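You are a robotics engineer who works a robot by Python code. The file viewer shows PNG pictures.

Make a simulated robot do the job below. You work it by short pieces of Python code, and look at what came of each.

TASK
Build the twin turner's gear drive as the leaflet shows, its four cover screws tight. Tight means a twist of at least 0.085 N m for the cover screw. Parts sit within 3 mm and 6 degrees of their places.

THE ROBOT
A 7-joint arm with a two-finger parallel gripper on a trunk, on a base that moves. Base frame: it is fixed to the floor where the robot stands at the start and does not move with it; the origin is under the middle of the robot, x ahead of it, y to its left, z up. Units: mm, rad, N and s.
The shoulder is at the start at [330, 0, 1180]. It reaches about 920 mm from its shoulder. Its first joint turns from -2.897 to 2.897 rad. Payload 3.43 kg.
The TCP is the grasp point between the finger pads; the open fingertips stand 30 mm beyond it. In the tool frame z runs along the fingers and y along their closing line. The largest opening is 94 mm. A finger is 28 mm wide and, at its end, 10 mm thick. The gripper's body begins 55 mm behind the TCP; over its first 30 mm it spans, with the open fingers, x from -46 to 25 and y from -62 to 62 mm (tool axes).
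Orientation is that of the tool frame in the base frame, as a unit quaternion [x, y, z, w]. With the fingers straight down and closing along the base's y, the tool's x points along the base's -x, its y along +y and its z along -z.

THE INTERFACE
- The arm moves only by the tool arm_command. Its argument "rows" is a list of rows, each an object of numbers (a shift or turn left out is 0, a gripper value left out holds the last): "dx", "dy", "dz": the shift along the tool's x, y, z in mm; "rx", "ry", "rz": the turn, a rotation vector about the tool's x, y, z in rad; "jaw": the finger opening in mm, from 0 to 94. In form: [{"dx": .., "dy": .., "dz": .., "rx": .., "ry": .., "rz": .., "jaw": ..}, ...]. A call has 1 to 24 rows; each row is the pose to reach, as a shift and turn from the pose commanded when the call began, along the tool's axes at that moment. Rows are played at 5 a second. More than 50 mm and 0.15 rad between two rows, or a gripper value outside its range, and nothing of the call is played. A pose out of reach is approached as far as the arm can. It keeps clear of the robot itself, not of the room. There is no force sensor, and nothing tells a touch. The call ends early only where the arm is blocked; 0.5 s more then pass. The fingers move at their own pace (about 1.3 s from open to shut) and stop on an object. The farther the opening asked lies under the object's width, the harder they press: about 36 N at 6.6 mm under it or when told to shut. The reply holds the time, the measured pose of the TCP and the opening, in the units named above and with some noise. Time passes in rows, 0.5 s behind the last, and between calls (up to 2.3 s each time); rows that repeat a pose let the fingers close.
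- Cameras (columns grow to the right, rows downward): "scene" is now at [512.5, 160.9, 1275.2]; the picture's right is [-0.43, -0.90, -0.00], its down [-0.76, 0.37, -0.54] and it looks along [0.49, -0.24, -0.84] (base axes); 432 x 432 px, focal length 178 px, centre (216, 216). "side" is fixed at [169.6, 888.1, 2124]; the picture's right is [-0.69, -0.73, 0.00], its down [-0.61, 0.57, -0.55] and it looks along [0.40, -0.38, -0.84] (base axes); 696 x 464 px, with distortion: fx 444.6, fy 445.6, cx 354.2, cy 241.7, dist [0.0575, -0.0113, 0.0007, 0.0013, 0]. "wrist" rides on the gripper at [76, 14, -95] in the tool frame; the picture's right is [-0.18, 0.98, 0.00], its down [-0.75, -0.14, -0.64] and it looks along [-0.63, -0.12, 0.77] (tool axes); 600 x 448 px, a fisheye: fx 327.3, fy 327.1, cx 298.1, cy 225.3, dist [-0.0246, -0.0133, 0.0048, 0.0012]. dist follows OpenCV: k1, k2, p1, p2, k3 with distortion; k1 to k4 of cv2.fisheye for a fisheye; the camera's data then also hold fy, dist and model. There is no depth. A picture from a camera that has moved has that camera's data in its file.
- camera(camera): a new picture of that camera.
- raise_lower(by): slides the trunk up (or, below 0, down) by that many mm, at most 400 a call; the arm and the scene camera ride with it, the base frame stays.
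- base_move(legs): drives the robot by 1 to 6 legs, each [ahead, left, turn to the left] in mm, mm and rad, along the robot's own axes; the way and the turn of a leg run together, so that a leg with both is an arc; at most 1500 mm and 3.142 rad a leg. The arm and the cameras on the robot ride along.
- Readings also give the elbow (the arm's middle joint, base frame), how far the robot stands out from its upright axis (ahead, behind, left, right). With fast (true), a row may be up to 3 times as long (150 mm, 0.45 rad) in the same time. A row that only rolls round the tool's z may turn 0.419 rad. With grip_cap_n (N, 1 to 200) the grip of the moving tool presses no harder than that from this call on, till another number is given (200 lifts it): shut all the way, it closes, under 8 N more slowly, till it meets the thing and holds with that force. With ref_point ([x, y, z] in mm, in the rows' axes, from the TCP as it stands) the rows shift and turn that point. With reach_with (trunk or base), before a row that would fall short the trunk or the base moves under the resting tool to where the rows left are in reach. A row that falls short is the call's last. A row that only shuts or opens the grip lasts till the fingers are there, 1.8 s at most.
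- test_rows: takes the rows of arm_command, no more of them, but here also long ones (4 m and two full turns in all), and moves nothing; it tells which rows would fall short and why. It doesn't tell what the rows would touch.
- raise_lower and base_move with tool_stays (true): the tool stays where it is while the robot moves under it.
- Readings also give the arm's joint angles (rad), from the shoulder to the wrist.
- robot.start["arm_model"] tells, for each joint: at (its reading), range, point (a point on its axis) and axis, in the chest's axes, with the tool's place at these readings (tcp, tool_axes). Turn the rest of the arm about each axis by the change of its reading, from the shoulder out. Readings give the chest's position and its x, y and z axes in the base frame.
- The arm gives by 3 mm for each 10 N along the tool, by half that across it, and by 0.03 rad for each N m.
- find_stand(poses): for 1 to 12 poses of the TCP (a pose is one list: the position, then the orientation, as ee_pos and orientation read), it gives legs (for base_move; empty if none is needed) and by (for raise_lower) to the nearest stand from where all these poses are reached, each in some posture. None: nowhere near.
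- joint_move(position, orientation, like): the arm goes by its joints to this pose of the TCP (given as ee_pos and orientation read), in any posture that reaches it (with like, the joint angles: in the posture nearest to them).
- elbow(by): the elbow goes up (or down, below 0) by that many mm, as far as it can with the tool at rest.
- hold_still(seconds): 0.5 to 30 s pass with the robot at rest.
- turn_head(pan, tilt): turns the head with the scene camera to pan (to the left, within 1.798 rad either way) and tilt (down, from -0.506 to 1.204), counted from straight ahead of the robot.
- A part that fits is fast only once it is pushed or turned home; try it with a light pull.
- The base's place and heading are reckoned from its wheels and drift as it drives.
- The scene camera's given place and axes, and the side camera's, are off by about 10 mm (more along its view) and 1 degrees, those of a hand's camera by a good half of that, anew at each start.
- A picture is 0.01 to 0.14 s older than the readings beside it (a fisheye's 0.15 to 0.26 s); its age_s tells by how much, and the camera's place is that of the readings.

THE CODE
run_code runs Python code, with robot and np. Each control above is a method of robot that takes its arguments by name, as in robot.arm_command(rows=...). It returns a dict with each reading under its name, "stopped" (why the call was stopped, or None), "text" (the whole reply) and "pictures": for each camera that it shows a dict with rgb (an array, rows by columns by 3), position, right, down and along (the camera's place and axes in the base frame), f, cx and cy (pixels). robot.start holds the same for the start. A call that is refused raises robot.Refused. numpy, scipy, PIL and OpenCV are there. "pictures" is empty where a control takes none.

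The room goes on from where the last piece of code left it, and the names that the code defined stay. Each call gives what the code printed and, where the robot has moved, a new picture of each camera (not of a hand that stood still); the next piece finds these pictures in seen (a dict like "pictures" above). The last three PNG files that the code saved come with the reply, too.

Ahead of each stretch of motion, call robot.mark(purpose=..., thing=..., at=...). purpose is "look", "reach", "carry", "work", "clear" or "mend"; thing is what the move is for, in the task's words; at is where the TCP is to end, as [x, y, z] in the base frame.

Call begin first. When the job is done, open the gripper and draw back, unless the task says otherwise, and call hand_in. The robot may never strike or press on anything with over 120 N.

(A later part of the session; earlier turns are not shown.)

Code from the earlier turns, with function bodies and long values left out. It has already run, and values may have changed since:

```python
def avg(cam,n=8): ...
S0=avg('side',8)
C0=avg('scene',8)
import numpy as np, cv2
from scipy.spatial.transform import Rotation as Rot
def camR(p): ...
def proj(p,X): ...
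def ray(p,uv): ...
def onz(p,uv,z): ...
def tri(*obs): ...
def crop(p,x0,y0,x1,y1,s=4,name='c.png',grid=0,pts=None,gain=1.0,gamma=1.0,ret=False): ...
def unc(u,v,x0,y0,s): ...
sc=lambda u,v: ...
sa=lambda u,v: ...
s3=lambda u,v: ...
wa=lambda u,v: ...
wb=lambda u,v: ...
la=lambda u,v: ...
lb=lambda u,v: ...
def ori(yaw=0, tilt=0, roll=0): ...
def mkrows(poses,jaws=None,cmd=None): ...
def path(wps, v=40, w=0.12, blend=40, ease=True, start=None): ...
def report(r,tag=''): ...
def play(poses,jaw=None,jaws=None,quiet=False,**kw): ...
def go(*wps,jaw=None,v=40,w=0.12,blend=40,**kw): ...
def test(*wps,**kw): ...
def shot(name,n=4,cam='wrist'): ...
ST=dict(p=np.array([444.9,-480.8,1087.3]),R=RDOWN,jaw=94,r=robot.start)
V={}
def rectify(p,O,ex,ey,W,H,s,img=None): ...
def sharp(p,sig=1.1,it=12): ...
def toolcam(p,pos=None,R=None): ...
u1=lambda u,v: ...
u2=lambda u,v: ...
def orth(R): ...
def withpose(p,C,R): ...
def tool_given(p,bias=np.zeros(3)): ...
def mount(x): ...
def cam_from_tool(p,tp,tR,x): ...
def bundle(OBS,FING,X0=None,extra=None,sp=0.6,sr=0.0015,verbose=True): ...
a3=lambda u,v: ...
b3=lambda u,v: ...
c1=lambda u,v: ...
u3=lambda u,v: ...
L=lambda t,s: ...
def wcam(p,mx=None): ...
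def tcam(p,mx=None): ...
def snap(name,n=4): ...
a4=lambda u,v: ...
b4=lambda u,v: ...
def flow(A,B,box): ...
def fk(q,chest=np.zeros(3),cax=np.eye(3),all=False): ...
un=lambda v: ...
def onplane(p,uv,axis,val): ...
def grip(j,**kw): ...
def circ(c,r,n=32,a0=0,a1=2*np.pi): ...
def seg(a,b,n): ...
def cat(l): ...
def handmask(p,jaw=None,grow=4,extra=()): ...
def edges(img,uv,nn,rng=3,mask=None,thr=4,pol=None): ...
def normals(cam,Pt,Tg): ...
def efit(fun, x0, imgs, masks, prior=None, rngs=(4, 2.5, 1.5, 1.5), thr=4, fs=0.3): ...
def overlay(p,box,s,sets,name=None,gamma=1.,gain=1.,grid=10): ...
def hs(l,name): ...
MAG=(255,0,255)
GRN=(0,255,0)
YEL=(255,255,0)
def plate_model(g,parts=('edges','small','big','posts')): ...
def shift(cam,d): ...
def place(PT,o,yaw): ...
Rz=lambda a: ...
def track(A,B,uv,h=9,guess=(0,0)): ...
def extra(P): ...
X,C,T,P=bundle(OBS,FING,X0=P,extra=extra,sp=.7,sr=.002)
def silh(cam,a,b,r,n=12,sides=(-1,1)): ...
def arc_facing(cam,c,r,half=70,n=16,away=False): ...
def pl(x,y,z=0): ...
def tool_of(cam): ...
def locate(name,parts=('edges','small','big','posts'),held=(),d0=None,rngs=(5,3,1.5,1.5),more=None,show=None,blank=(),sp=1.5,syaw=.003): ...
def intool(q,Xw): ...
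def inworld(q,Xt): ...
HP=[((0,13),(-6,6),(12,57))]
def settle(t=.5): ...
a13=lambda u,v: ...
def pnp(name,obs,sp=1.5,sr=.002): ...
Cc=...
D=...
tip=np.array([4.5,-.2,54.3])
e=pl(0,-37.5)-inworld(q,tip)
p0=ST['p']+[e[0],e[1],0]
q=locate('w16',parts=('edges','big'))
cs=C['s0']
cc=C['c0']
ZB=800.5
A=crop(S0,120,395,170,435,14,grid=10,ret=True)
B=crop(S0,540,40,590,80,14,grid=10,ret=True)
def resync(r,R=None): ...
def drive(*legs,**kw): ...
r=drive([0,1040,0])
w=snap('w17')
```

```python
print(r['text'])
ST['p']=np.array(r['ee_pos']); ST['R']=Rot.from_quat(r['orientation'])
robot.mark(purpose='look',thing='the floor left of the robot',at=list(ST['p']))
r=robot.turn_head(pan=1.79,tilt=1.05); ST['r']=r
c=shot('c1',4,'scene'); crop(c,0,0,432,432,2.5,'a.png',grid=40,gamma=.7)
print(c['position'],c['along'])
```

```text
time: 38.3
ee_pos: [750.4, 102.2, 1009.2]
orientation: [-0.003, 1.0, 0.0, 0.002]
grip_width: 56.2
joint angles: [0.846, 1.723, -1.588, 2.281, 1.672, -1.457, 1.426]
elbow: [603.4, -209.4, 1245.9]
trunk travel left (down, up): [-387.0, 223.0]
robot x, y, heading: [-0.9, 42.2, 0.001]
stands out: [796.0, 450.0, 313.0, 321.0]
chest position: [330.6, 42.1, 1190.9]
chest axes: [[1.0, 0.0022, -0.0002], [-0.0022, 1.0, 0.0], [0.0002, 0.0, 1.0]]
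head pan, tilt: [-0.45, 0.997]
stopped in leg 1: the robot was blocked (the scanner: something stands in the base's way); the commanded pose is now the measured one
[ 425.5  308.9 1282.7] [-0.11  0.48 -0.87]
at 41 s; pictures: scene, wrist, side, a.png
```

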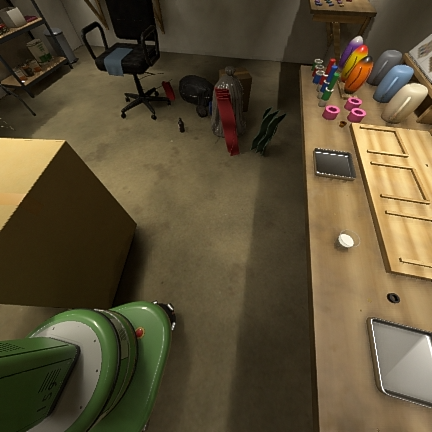

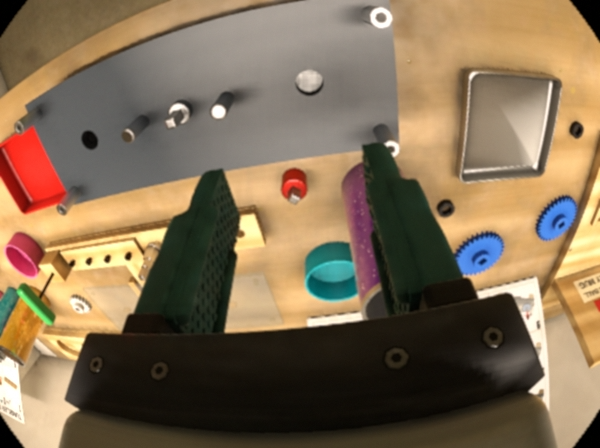

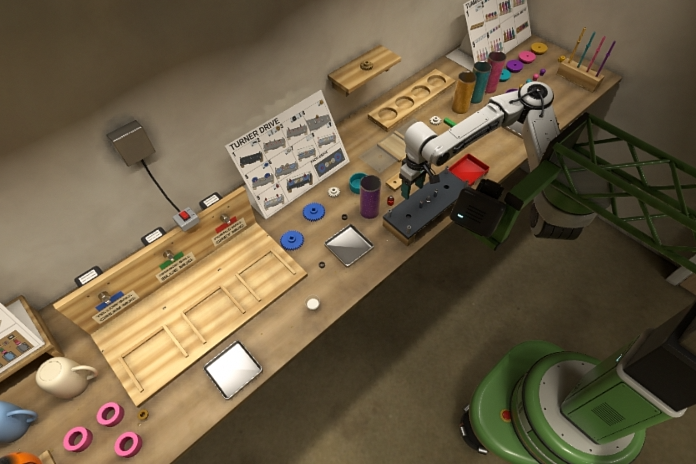

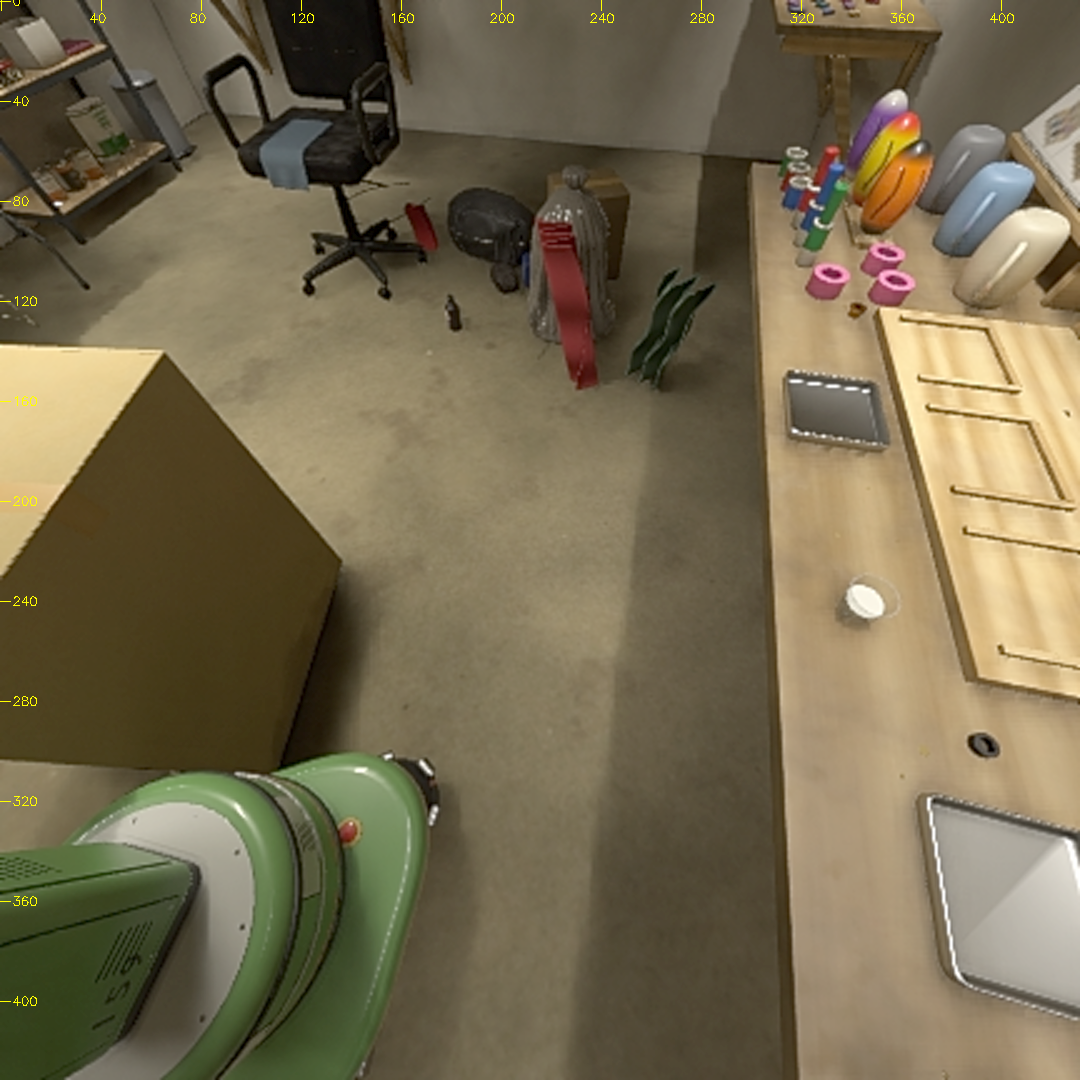

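```python
# scene camera mount error, in its own axes
dpos=camR(C0)@(C['c0']['position']-C0['position']); dRc=camR(C['c0'])@camR(C0).T
def scam(p): return withpose(p,p['position']+camR(p).T@dpos,dRc@camR(p))
c1s=scam(V['c1']); uu=lambda u,v: unc(u,v,0,0,2.5)
print('box floor',onz(c1s,[uu(342,562),uu(279,768),uu(0,762)],0))
a=onz(c1s,uu(342,562),0); d=ray(c1s,uu(163,351))[0]; t=np.linalg.lstsq(d[:2,None],(a-c1s['position'])[:2],rcond=None)[0][0]; top=c1s['position']+t*d; print('top',top, onz(c1s,[uu(0,345),uu(0,578)],top[2]))
print('bench edge',onz(c1s,[uu(752,165),uu(775,620),uu(798,1070)],800))
print('clutter',onz(c1s,[uu(655,388),uu(585,388),uu(455,330),uu(385,295),uu(88,288)],0))
print('bush',onz(c1s,uu(858,309),814))
print('base wheel',onz(c1s,[uu(435,800),uu(410,757)],100),'base edge',onz(c1s,[uu(428,830),uu(370,1060)],200))
print('side view of base',onz(C['s0'],[(468,410),(476,440)],100),onz(C['s0'],[(480,385),(512,342),(545,337)],200))
print('column',onz(C['s0'],[(568,402),(607,438)],330))
crop(S0,440,40,696,464,2.5,'a.png',gamma=.7,grid=20)
```

```text
box floor [[-340.45  814.2     0.  ]
 [-246.03  229.12    0.  ]
 [-963.83   90.18    0.  ]]
top [-336.69  819.93  780.55] [[-626.63  777.86  780.55]
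 [-268.17  400.07  780.55]]
bench edge [[ 646.16 1668.81  800.  ]
 [ 647.24  530.35  800.  ]
 [ 647.75  183.04  800.  ]]
clutter [[  577.71  1821.33     0.  ]
 [  297.36  1764.54     0.  ]
 [ -341.05  2020.59     0.  ]
 [ -756.7   2211.53     0.  ]
 [-2236.14  1979.01     0.  ]]
bush [ 800.87 1112.26  814.  ]
base wheel [[189.65 250.81 100.  ]
 [102.58 322.62 100.  ]] base edge [[ 213.7   203.18  200.  ]
 [ 226.01 -123.52  200.  ]]
side view of base [[192.16 222.76 100.  ]
 [ 95.75 291.7  100.  ]] [[ 220.11  139.2   200.  ]
 [ 241.6  -115.38  200.  ]
 [ 157.24 -241.6   200.  ]]
column [[ -47.14   -5.52  330.  ]
 [-208.66    2.52  330.  ]]
at 41 s; pictures: a.png
```

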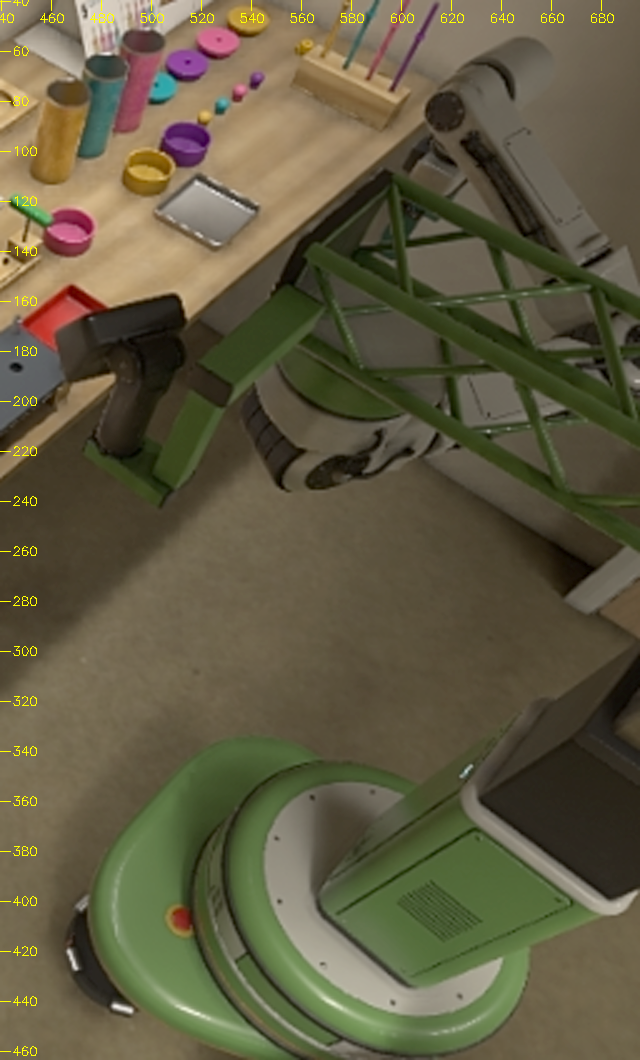

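```python
def leg_to(b0,b1):
    th=b1[2]-b0[2]; d=Rz(-b0[2])[:2,:2]@(np.array(b1[:2],float)-b0[:2])
    if abs(th)<1e-6: return [d[0],d[1],0.]
    A=np.array([[np.sin(th),-(1-np.cos(th))],[1-np.cos(th),np.sin(th)]])/th; v=np.linalg.solve(A,d); return [v[0],v[1],th]
def drive_to(*bs,**kw):
    b=np.array(ST['r']['robot x, y, heading'],float); legs=[]
    for t in bs: t=np.array(t,float); legs.append(leg_to(b,t)); b=t
    print(np.round(legs,3).tolist()); r=drive(*legs,**kw)
    if r['stopped']: resync(r)
    return r
robot.mark(purpose='reach',thing='brass bushing (left)',at=[804,1126,843])
r=go(([745,100,1060],ori(-40)),v=30,w=.14,quiet=True)
r=drive_to((270,60,.35),(300,547,.785))
w=snap('w18'); crop(w,150,30,450,250,4,'a.png',grid=20,pts=proj(w,[[799,1122,814]]))
```

```text
[[271.221, -29.924, 0.349], [289.348, 397.664, 0.435]]

 t 48.3 ee [ 775.4 1126.5 1060.8] ee-cmd [-1.85  0.04  0.9 ] rot err [-0.002, -0.0001, -0.0023] jaw 56.2 stopped None
   q [0.867, 1.829, -1.487, 2.274, 1.822, -1.47, 2.108] elbow [889.7, 803.1, 1288.6] chest [531.1, 787.1, 1191.9] base [302.8, 549.5, 0.808]
   dyaw 0.8045
w18 tool [ 774.63 1125.82 1059.28] tool-cmd [-2.62 -0.64 -0.62] rot [-0.0011, -0.0023, -0.0017]
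at 48 s; pictures: scene, wrist, side, a.png
```

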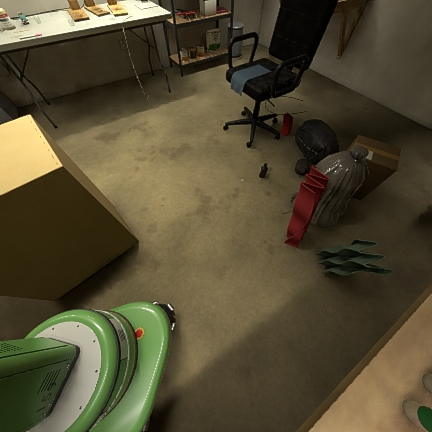

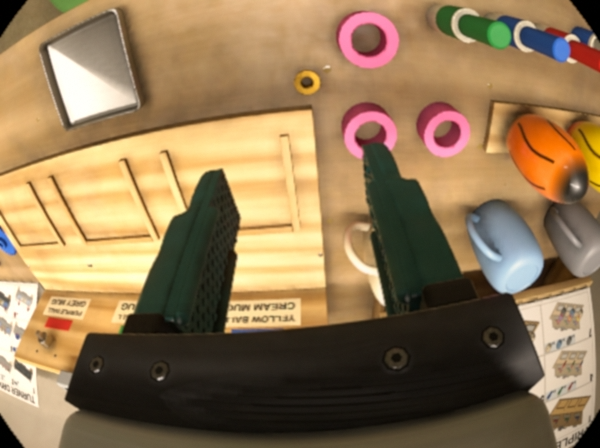

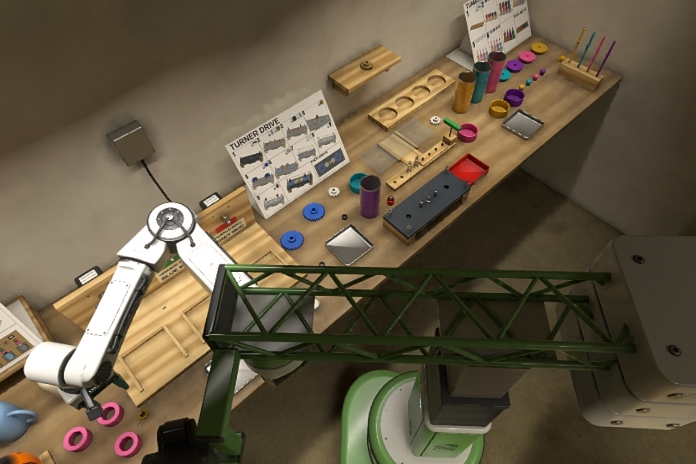

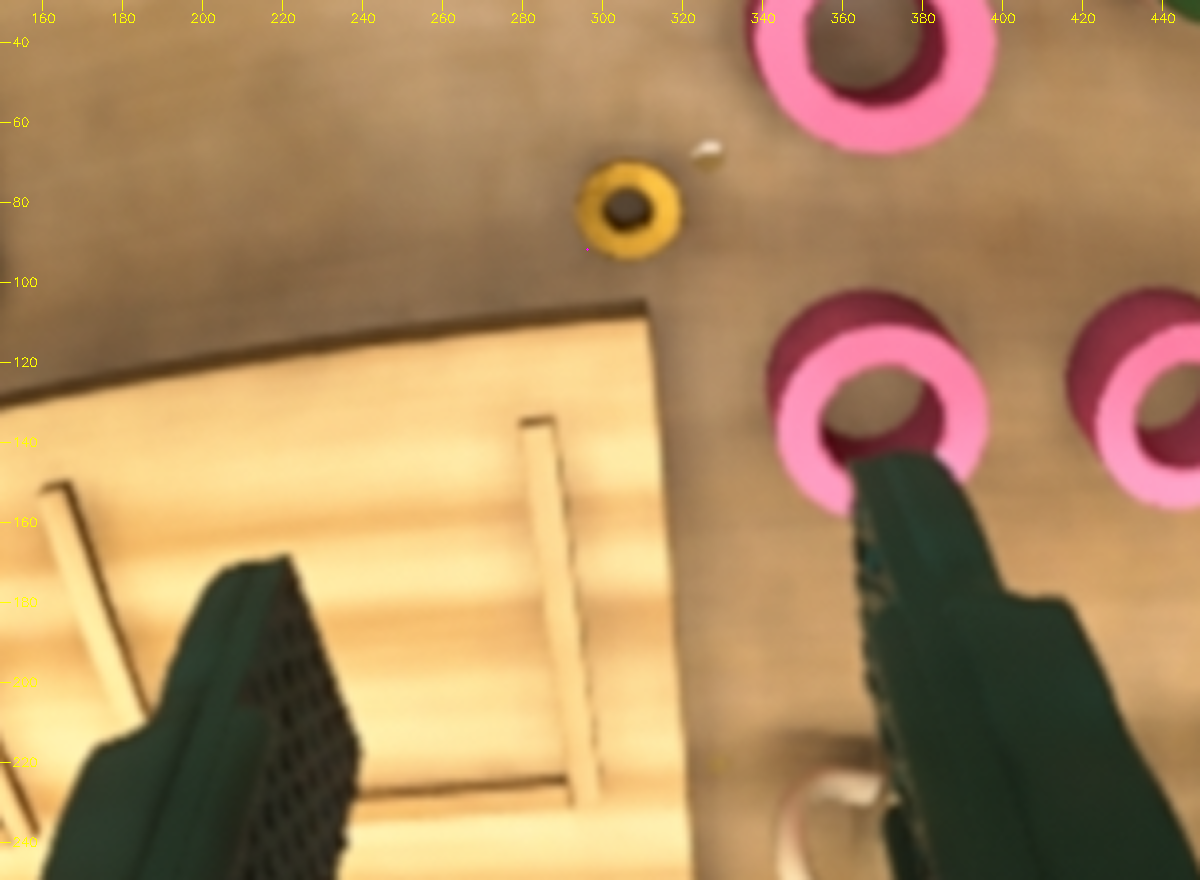

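```python
def fitcirc(cams,imgs,c0,r0,fixz=None,fixr=None,masks=None,rngs=(4,2.5,1.5,1.5),n=40,arc=None,thr=4):
    def f(x): return [(c,*(circ(x[:3],x[3],n) if arc is None else arc_facing(c,x[:3],x[3],arc[0],n,away=arc[1]))) for c in cams]
    pr=lambda x:[(x[2]-(fixz if fixz is not None else c0[2]))/(.01 if fixz is not None else 20),(x[3]-(fixr or r0))/(.01 if fixr else 5)]
    x,info=efit(f,np.r_[c0,r0],imgs,masks or [None]*len(cams),prior=pr,rngs=rngs,thr=thr); return x,info
def brass(p): 
    f=p['f32']; return f[...,0]-f[...,2]
w18=wcam(V['w18']); b=onz(w18,(306.7,81.8),815); x,info=fitcirc([w18],[brass(w18)],b,14.5,fixz=815); print(x,info['med']); b=x[:3]
print('corner',onz(w18,unc(648,318,150,30,4),812),'rings',onz(w18,[(368,39),(370,135)],830))
r=go(([b[0]+2,b[1],930],ori(0)),([b[0]+2,b[1],868],ori(0)),v=36,jaw=42); settle()
w=snap('w19'); crop(w,200,70,420,230,6,'a.png',grid=10,pts=proj(w,circ(b,x[3])[0]))
```

```text
[ 788.64 1133.6   815.     13.07] [0.04]
corner [ 820.44 1136.51  812.  ] rings [[ 742.22 1194.69  830.  ]
 [ 846.6  1196.62  830.  ]]
 t 50.6 ee [ 788.1 1131.1  866.3] ee-cmd [-2.54 -2.5  -1.7 ] rot err [0.0, -0.002, -0.004] jaw 42.2 stopped None
   q [0.808, 1.553, -1.92, 2.199, 1.346, -1.302, 2.238] elbow [900.0, 824.3, 1169.6] chest [531.2, 785.8, 1186.2] base [301.6, 548.5, 0.805]
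 t 51.1 ee [ 788.3 1132.4  867.5] ee-cmd [-2.34 -1.2  -0.5 ] rot err [0.0, -0.002, -0.004] jaw 42.2 stopped None
   q [0.808, 1.555, -1.918, 2.199, 1.347, -1.302, 2.238] elbow [901.9, 819.6, 1166.3] chest [531.2, 785.7, 1186.2] base [301.6, 548.5, 0.805]
w19 tool [ 788.97 1131.78  867.62] tool-cmd [-1.67 -1.82 -0.38] rot [-0.0015, -0.0026, -0.0049]
at 51 s; pictures: scene, wrist, side, a.png
```

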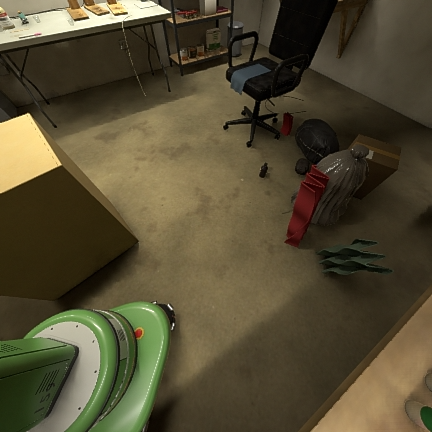

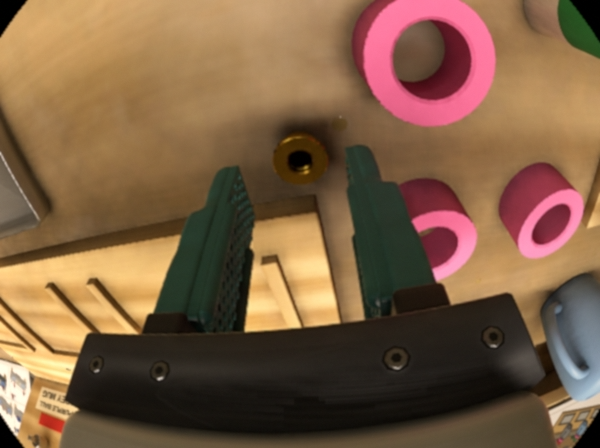

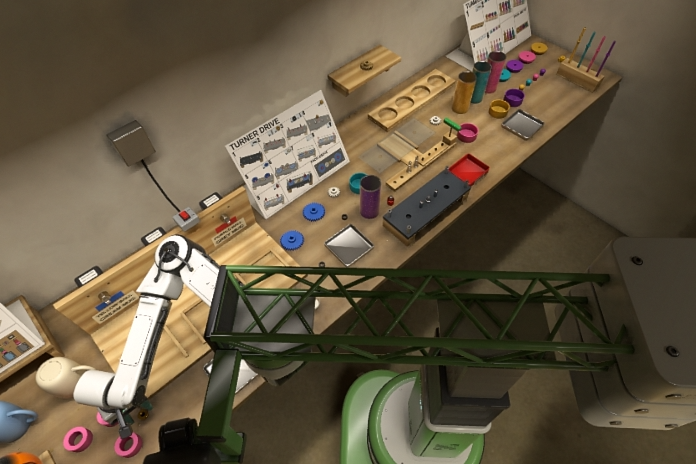

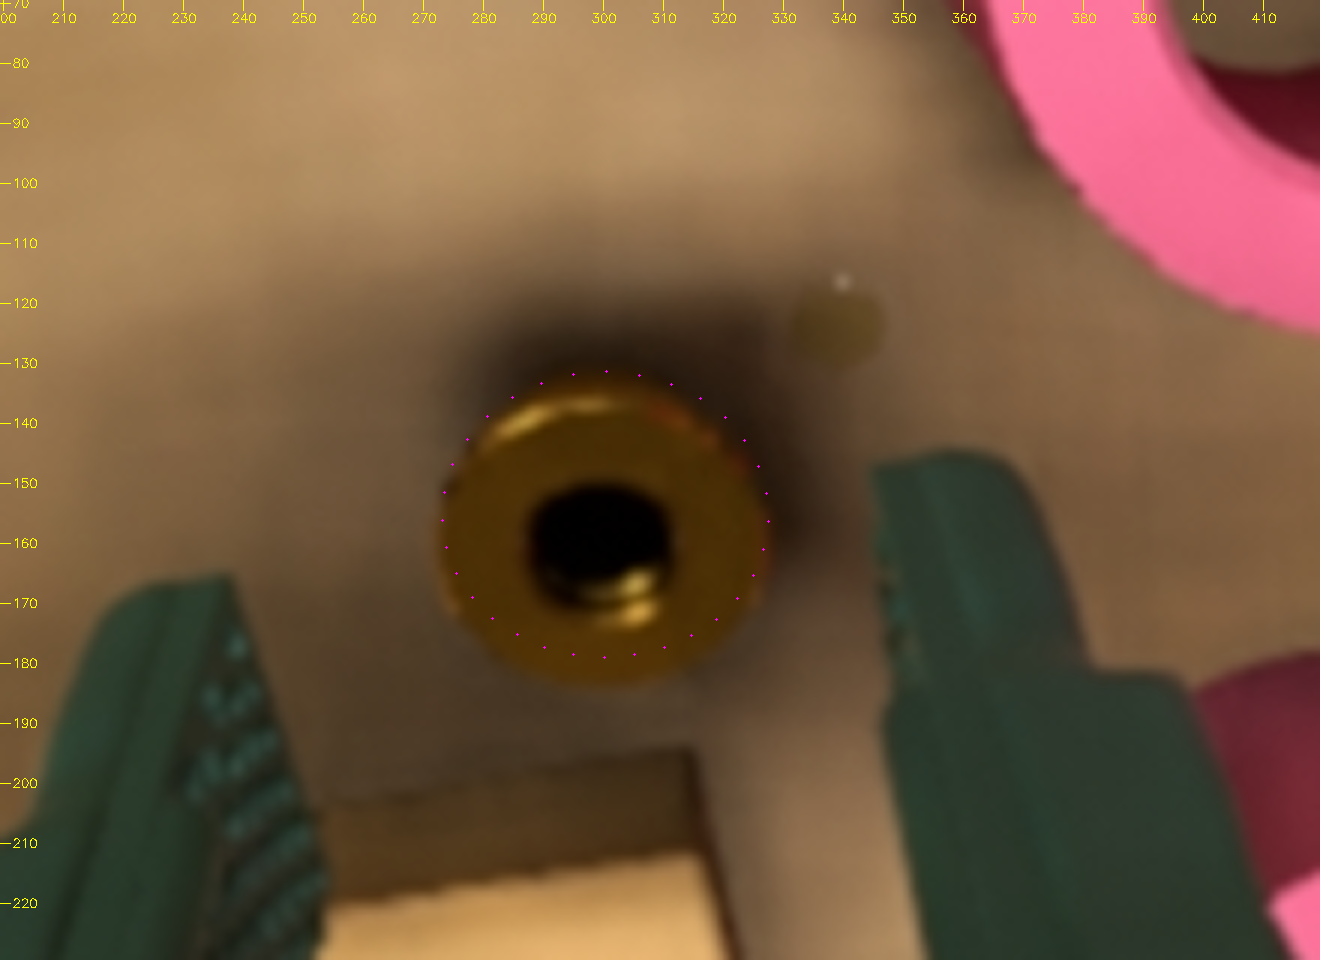

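```python
w19=wcam(V['w19'])
def chroma(p):
    f=p['f32']; return (f[...,0]-1.7*f[...,2])
for z in (812,815,818):
    x18,i18=fitcirc([w18],[brass(w18)],onz(w18,(306.7,81.8),z),13,fixz=z)
    x19,i19=fitcirc([w19],[chroma(w19)],onz(w19,(299.7,160.3),z),13,fixz=z,arc=(110,True),rngs=(2,1.5,1.5))
    print(z,x18,x19,i19['n'],i19['med'])
a19=lambda u,v: unc(u,v,200,70,6)
print('corner top',tri((w18,unc(648,318,150,30,4)),(w19,a19(700,852))),'bottom',tri((w18,unc(644,301,150,30,4)),(w19,a19(693,747))),'drop',tri((w18,unc(708,157,150,30,4)),(w19,a19(838,328))))
# rings for the base's slip between the views
for c18,c19 in (((368,39),(430,57)),((446,130),(555,220))):
    X_,res=tri((w18,c18),(w19,c19)); x,info=fitcirc([w18,w19],[brass(w18)*0+w18['f32'][...,0]-w18['f32'][...,1],w19['f32'][...,0]-w19['f32'][...,1]],X_,29,arc=(80,True)); print(X_,res,x,info['med'])
overlay(w19,(262,120,340,196),12,[(proj(w19,circ(x19[:3],x19[3])[0]),MAG)],'a.png',gamma=.7,gain=1.5,grid=5)
```

```text
812 [ 789.45 1133.61  812.     13.19] [ 792.74 1132.6   812.     13.74] [40] [0.16]
815 [ 788.64 1133.6   815.     13.07] [ 791.11 1132.91  815.     13.45] [40] [0.16]
818 [ 787.84 1133.6   818.     12.95] [ 789.49 1133.22  818.     13.16] [40] [0.16]
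corner top (array([ 815.86, 1136.42,  824.75]), array([0.04, 0.04])) bottom (array([ 817.08, 1136.07,  807.45]), array([0.26, 0.26])) drop (array([ 775.53, 1154.45,  814.53]), array([0.19, 0.19]))
[ 743.12 1194.28  829.81] [0.98 0.98] [ 744.42 1195.73  833.99   27.01] [0.29, 0.25]
[ 838.4  1281.55  836.57] [0.23 0.23] [ 846.73 1284.86  833.81   28.41] [0.82, 0.05]
at 51 s; pictures: a.png
```

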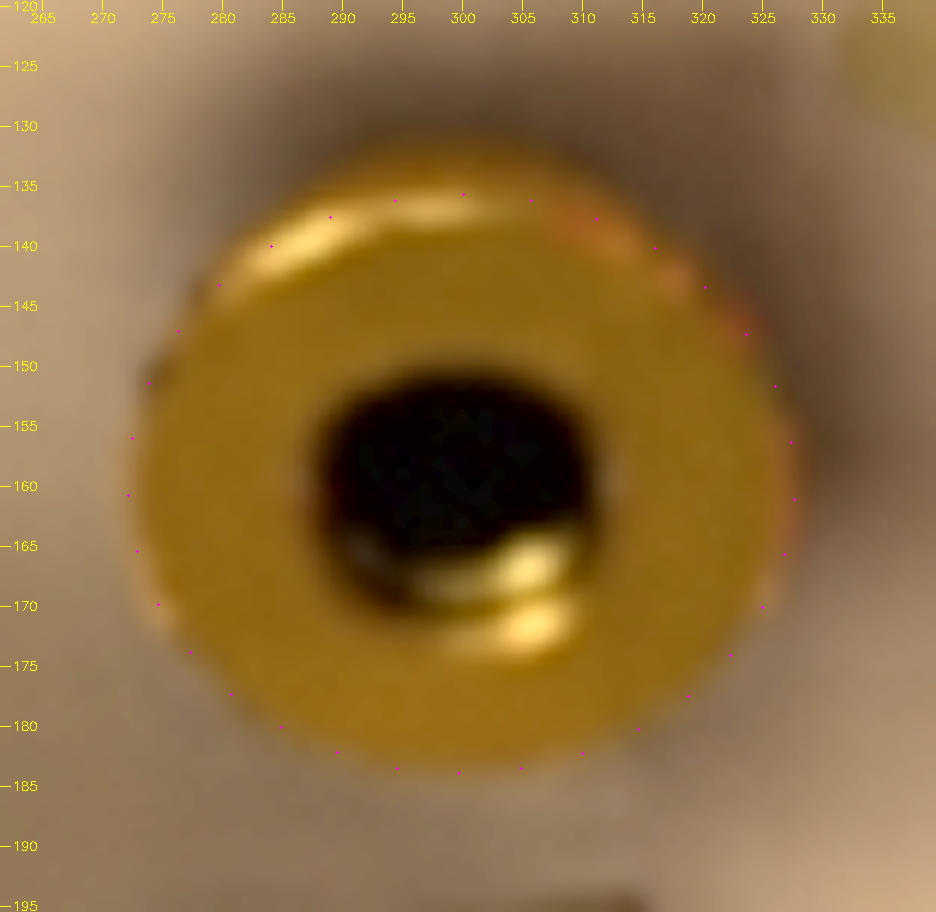

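```python
r=go((ST['p']+[2.6,1.6,-22.1],None),v=14,quiet=True)
r=grip(0); w=snap('w20')
robot.mark(purpose='carry',thing='brass bushing (left)',at=[743,112,893])
r=go((ST['p']+[0,0,60],None),([778,1126,1060],ori(5)),v=42,blend=40)
w=snap('w21')
hs([crop(V[k],250,120,350,230,7,grid=10,ret=True,gamma=.7,gain=1.3) for k in('w20','w21')],'a.png')
```

```text
t 53.4 ee [ 790.8 1133.5  846.5] ee-cmd [-2.44 -1.7   0.6 ] rot err [-0.002, -0.002, -0.004] jaw 0.0 stopped None
   q [0.801, 1.517, -1.953, 2.166, 1.304, -1.29, 2.225] elbow [898.7, 824.3, 1155.8] chest [531.2, 785.7, 1186.2] base [301.6, 548.5, 0.805]
w20 tool [ 791.04 1132.08  846.5 ] tool-cmd [-2.2  -3.13  0.6 ] rot [-0.0002, 0.0001, -0.0027]
 t 55.3 ee [ 775.  1126.1 1061.3] ee-cmd [-3.   0.1  1.3] rot err [-0.004, -0.0002, -0.0052] jaw 0.0 stopped None
   q [0.867, 1.827, -1.473, 2.271, 1.834, -1.484, 2.128] elbow [890.4, 800.0, 1287.3] chest [531.4, 785.6, 1187.7] base [301.6, 548.5, 0.805]
w21 tool [ 774.96 1123.83 1060.85] tool-cmd [-3.04 -2.17  0.85] rot [-0.0059, 0.0013, -0.0053]
at 55 s; pictures: scene, wrist, side, a.png
```

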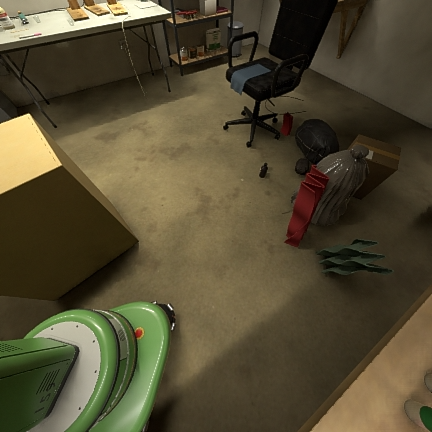

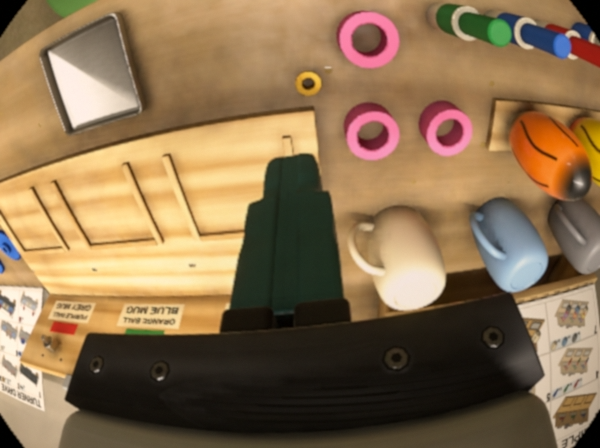

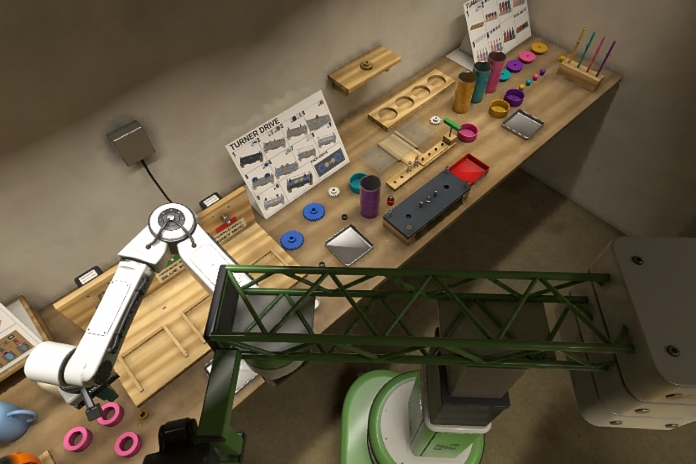

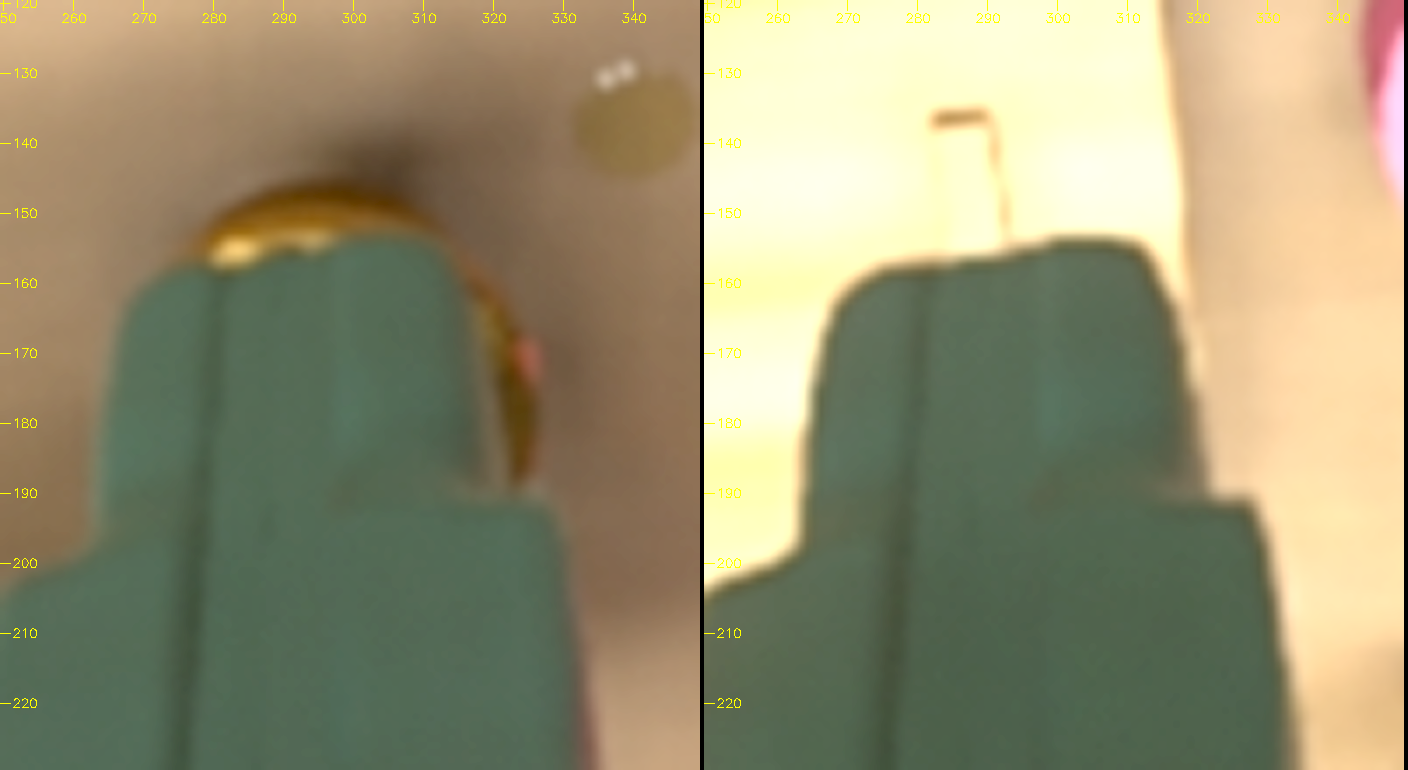

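```python
robot.mark(purpose='mend',thing='brass bushing (left)',at=[792,1134,840])
settle(); w22=snap('w22'); w20=wcam(V['w20'])
print(flow(V['w21'],V['w22'],(285,60,400,170)))
hs([crop(V['w22'],280,0,480,170,4,grid=20,ret=True),crop(V['w20'],230,0,600,330,2,grid=20,ret=True)],'a.png')
```

```text
t 55.8 ee [ 775.  1126.2 1061.1] ee-cmd [-3.   0.2  1.1] rot err [-0.004, -0.0002, -0.0052] jaw 0.0 stopped None
   q [0.867, 1.827, -1.473, 2.271, 1.833, -1.484, 2.128] elbow [890.4, 800.0, 1287.3] chest [531.4, 785.6, 1187.8] base [301.6, 548.5, 0.805]
w22 tool [ 774.97 1123.89 1060.65] tool-cmd [-3.03 -2.11  0.65] rot [-0.006, 0.0012, -0.0057]
(array([ 0.27, -0.45], dtype=float32), 0.976)
at 56 s; pictures: scene, wrist, side, a.png
```

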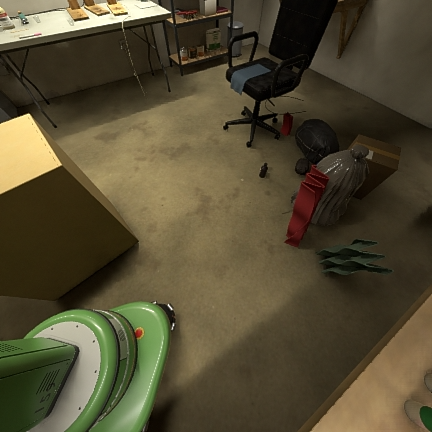

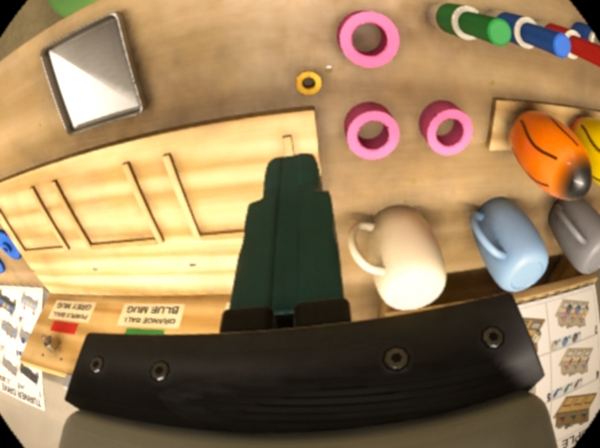

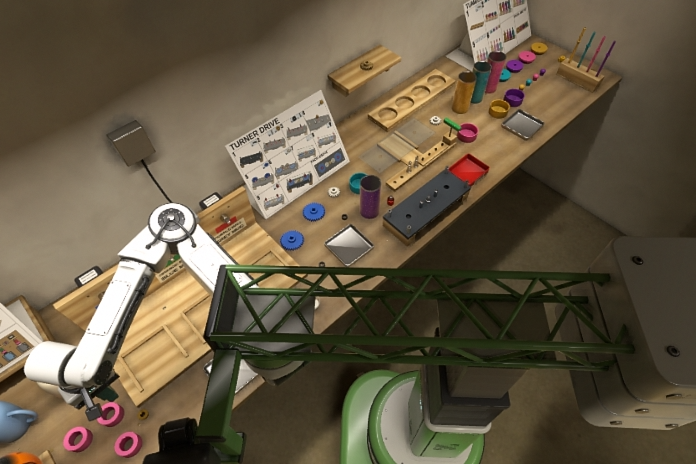

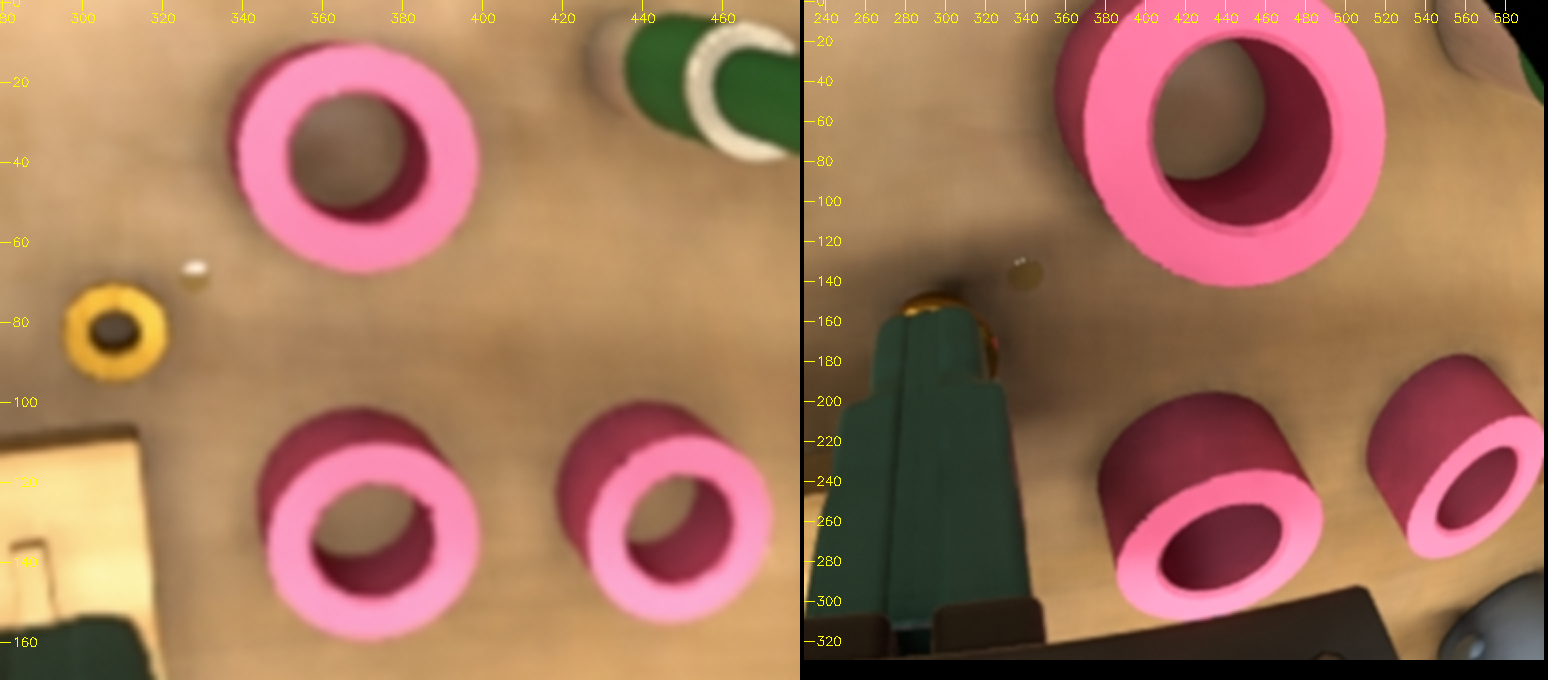

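```python
names=['w22','w19','w20']; cams=[wcam(V[n]) for n in names]
for c,n in zip(cams,names): c['position']=c['position']+(np.array(V[n]['r']['ee_pos'])-c['tp'])/2
rc=[tri((cams[0],a),(cams[2],b))[0] for a,b in (((369,39),(447,64)),((372.5,134.5),(437.5,273)),((449,131.5),(566,244)))]; print(rc)
def f(x,flange=False):
    out=[]
    for i,c in enumerate(cams):
        c=shift(c,x[6*i:6*i+6]); g=x[18:]; L=[]
        for k in range(3):
            L.append(circ((g[2*k],g[2*k+1],g[6]),g[7],48))
            if not(i==0 and k==0): L.append(arc_facing(c,(g[2*k],g[2*k+1],g[8]),g[7],60,14))
        out.append((c,*cat(L)))
    return out
ims=[V[n]['f32'] for n in names]; mk=[handmask(V[n]) for n in names]
x0=np.r_[np.zeros(18),rc[0][:2],rc[1][:2],rc[2][:2],np.mean([a[2] for a in rc]),28,802]
pr=lambda x: np.concatenate([np.r_[x[6*i:6*i+3]/.6,x[6*i+3:6*i+6]/.002] for i in range(3)])
x,info=efit(f,x0,ims,mk,prior=pr,rngs=(6,4,2.5,1.5,1.5),thr=6); print(x[:18].reshape(3,6).round(4).tolist(),x[18:],info['n'],info['med'],info['sd'][18:])
cf=[a[0] for a in f(x)]
for z in (810,812,814,816,818):
    xa,ia=fitcirc([cf[0]],[brass(V['w22'])],onz(cf[0],(308,82.3),z),13,fixz=z)
    xb,ib=fitcirc([cf[1]],[chroma(w19)],onz(cf[1],(299.7,160.3),z),13,fixz=z,arc=(110,True),rngs=(2,1.5,1.5)); print(z,xa,xb)
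print('drop',tri((cf[0],(328,69)),(cf[1],a19(838,328)),(cf[2],(339.8,137))))
hs([overlay(V[n],(330,0,600,330),2,[(proj(a[0],a[1]),GRN)]) for n,a in zip(names,f(x))],'a.png')
```

```text
[array([ 744.71, 1195.66,  824.34]), array([ 847.93, 1195.72,  829.92]), array([ 846.58, 1285.21,  830.48])]
[[0.5571, 0.2382, 0.0392, -0.0021, -0.0004, 0.0008], [-0.3266, -0.5487, 0.1168, -0.0018, 0.0022, 0.0003], [-0.2289, 0.3143, -0.1548, -0.0025, 0.0001, -0.0012]] [ 744.42 1194.83  849.57 1196.34  847.99 1286.57  830.83   29.08  799.73] [172, 140, 147] [0.1, 0.12, 0.14] [0.41 0.44 0.69 0.47 0.7  0.71 0.76 0.11 0.88]
810 [ 791.51 1132.41  810.     13.38] [ 792.77 1131.94  810.     13.94]
812 [ 790.97 1132.43  812.     13.3 ] [ 791.7  1132.14  812.     13.74]
814 [ 790.44 1132.44  814.     13.23] [ 790.62 1132.35  814.     13.55]
816 [ 789.91 1132.45  816.     13.15] [ 789.54 1132.56  816.     13.36]
818 [ 789.37 1132.47  818.     13.07] [ 788.47 1132.77  818.     13.16]
drop (array([ 780.01, 1154.38,  801.19]), array([0.09, 0.17, 0.2 ]))
at 56 s; pictures: a.png
```

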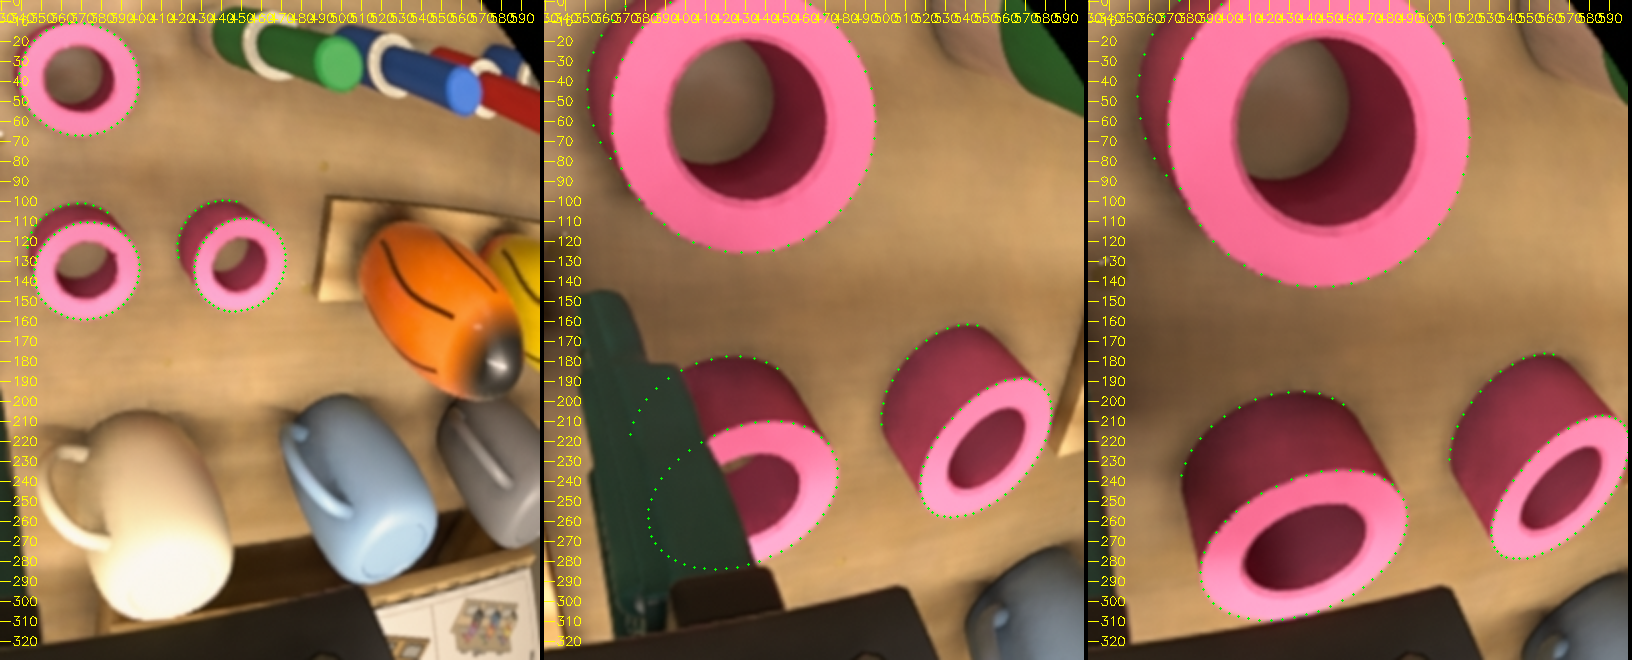

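```python
r=go(([795.5,1134.7,900],ori(0)),([795.5,1134.7,839.7],ori(0)),v=36,jaw=42)
r=grip(0); w=snap('w23')
crop(w,230,110,370,230,7,'a.png',grid=10,gamma=.7,gain=1.3)
```

```text
t 58.1 ee [ 794.2 1133.9  839.5] ee-cmd [-1.3 -0.8 -0.2] rot err [-0.002, 0.002, -0.008] jaw 41.9 stopped None
   q [0.796, 1.508, -1.97, 2.149, 1.293, -1.276, 2.218] elbow [901.9, 826.1, 1152.2] chest [531.9, 785.9, 1188.8] base [301.6, 548.5, 0.805]
 t 59.2 ee [ 793.7 1132.8  840.3] ee-cmd [-1.8 -1.9  0.6] rot err [-0.002, 0.0, -0.008] jaw 25.4 stopped None
   q [0.796, 1.51, -1.969, 2.149, 1.295, -1.278, 2.217] elbow [898.4, 824.8, 1153.2] chest [531.8, 785.8, 1188.6] base [301.6, 548.5, 0.805]
w23 tool [ 794.25 1133.01  841.18] tool-cmd [-1.25 -1.69  1.48] rot [-0.0026, 0.0007, -0.0046]
at 59 s; pictures: scene, wrist, side, a.png
```

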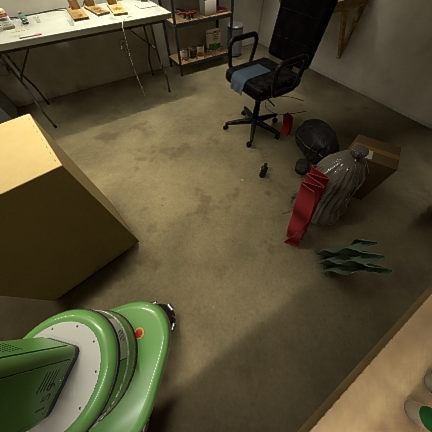

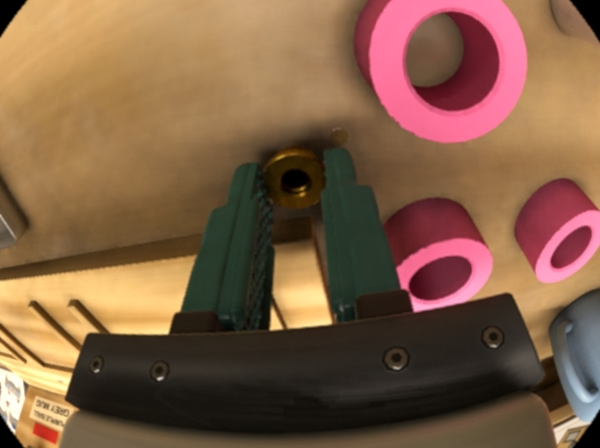

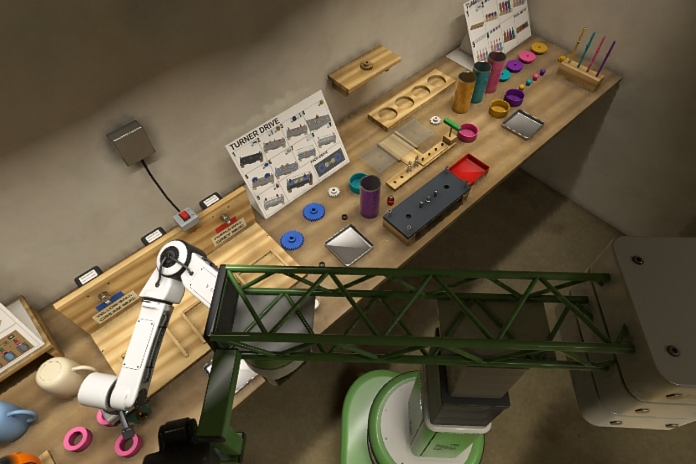

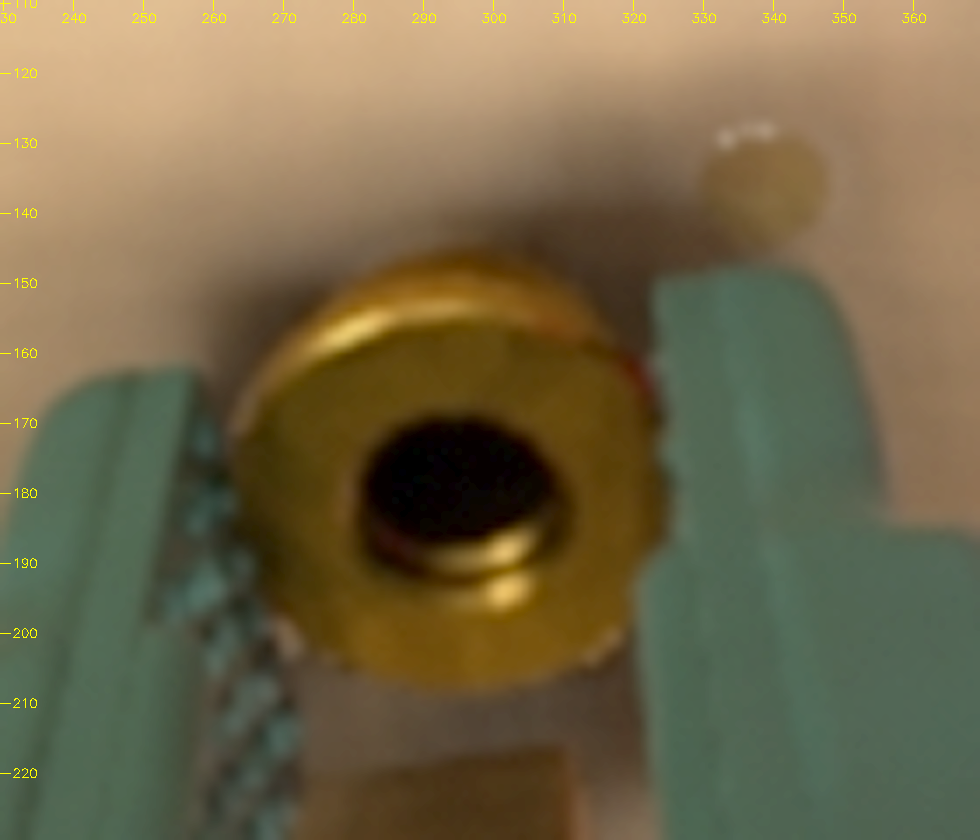

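```python
robot.mark(purpose='carry',thing='brass bushing (left)',at=[743,112,893])
r=go((ST['p']+[0,0,60],None),([778,1126,1060],ori(30)),v=42,blend=40)
assert r['grip_width']>24
r=drive_to((270,60,.35),(0,-10,0))
w=snap('w24')
q=locate('w24',parts=('edges','big'),held=[((-10,17),(-13,13),(24,42))],rngs=(12,8,5,3,1.5,1.5),sp=15,syaw=.03,show='a.png')
```

```text
t 61.3 ee [ 775.5 1124.7 1062.1] ee-cmd [-2.5 -1.3  2.1] rot err [0.0005, -0.0019, -0.0036] jaw 25.4 stopped None
   q [0.869, 1.827, -1.466, 2.272, 1.831, -1.485, 1.693] elbow [889.4, 800.7, 1283.6] chest [531.1, 786.1, 1186.7] base [301.6, 548.5, 0.805]
[[-295.707, -395.431, -0.455], [-279.488, -22.034, -0.35]]

 t 66.5 ee [ 745.3   52.8 1061.6] ee-cmd [-2.5  0.2  1.1] rot err [-0.0017, 0.0023, -0.0056] jaw 25.4 stopped None
   q [0.869, 1.827, -1.468, 2.271, 1.833, -1.487, 1.691] elbow [592.0, -253.9, 1285.9] chest [331.9, -6.7, 1187.2] base [-0.3, -8.1, 0.006]
   dyaw -0.8009
w24 tool [ 746.04   52.34 1059.84] tool-cmd [-1.77 -0.27 -0.66] rot [-0.0017, 0.0018, -0.0029]
w24 located: shift [-3.12 -9.44  2.32] [-0.0008, -0.0012, -0.0189] n [171] med [0.15] sd [0.49 0.45 0.21] tool-cmd [-4.89 -9.7   1.65]
at 66 s; pictures: scene, wrist, side, a.png
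```

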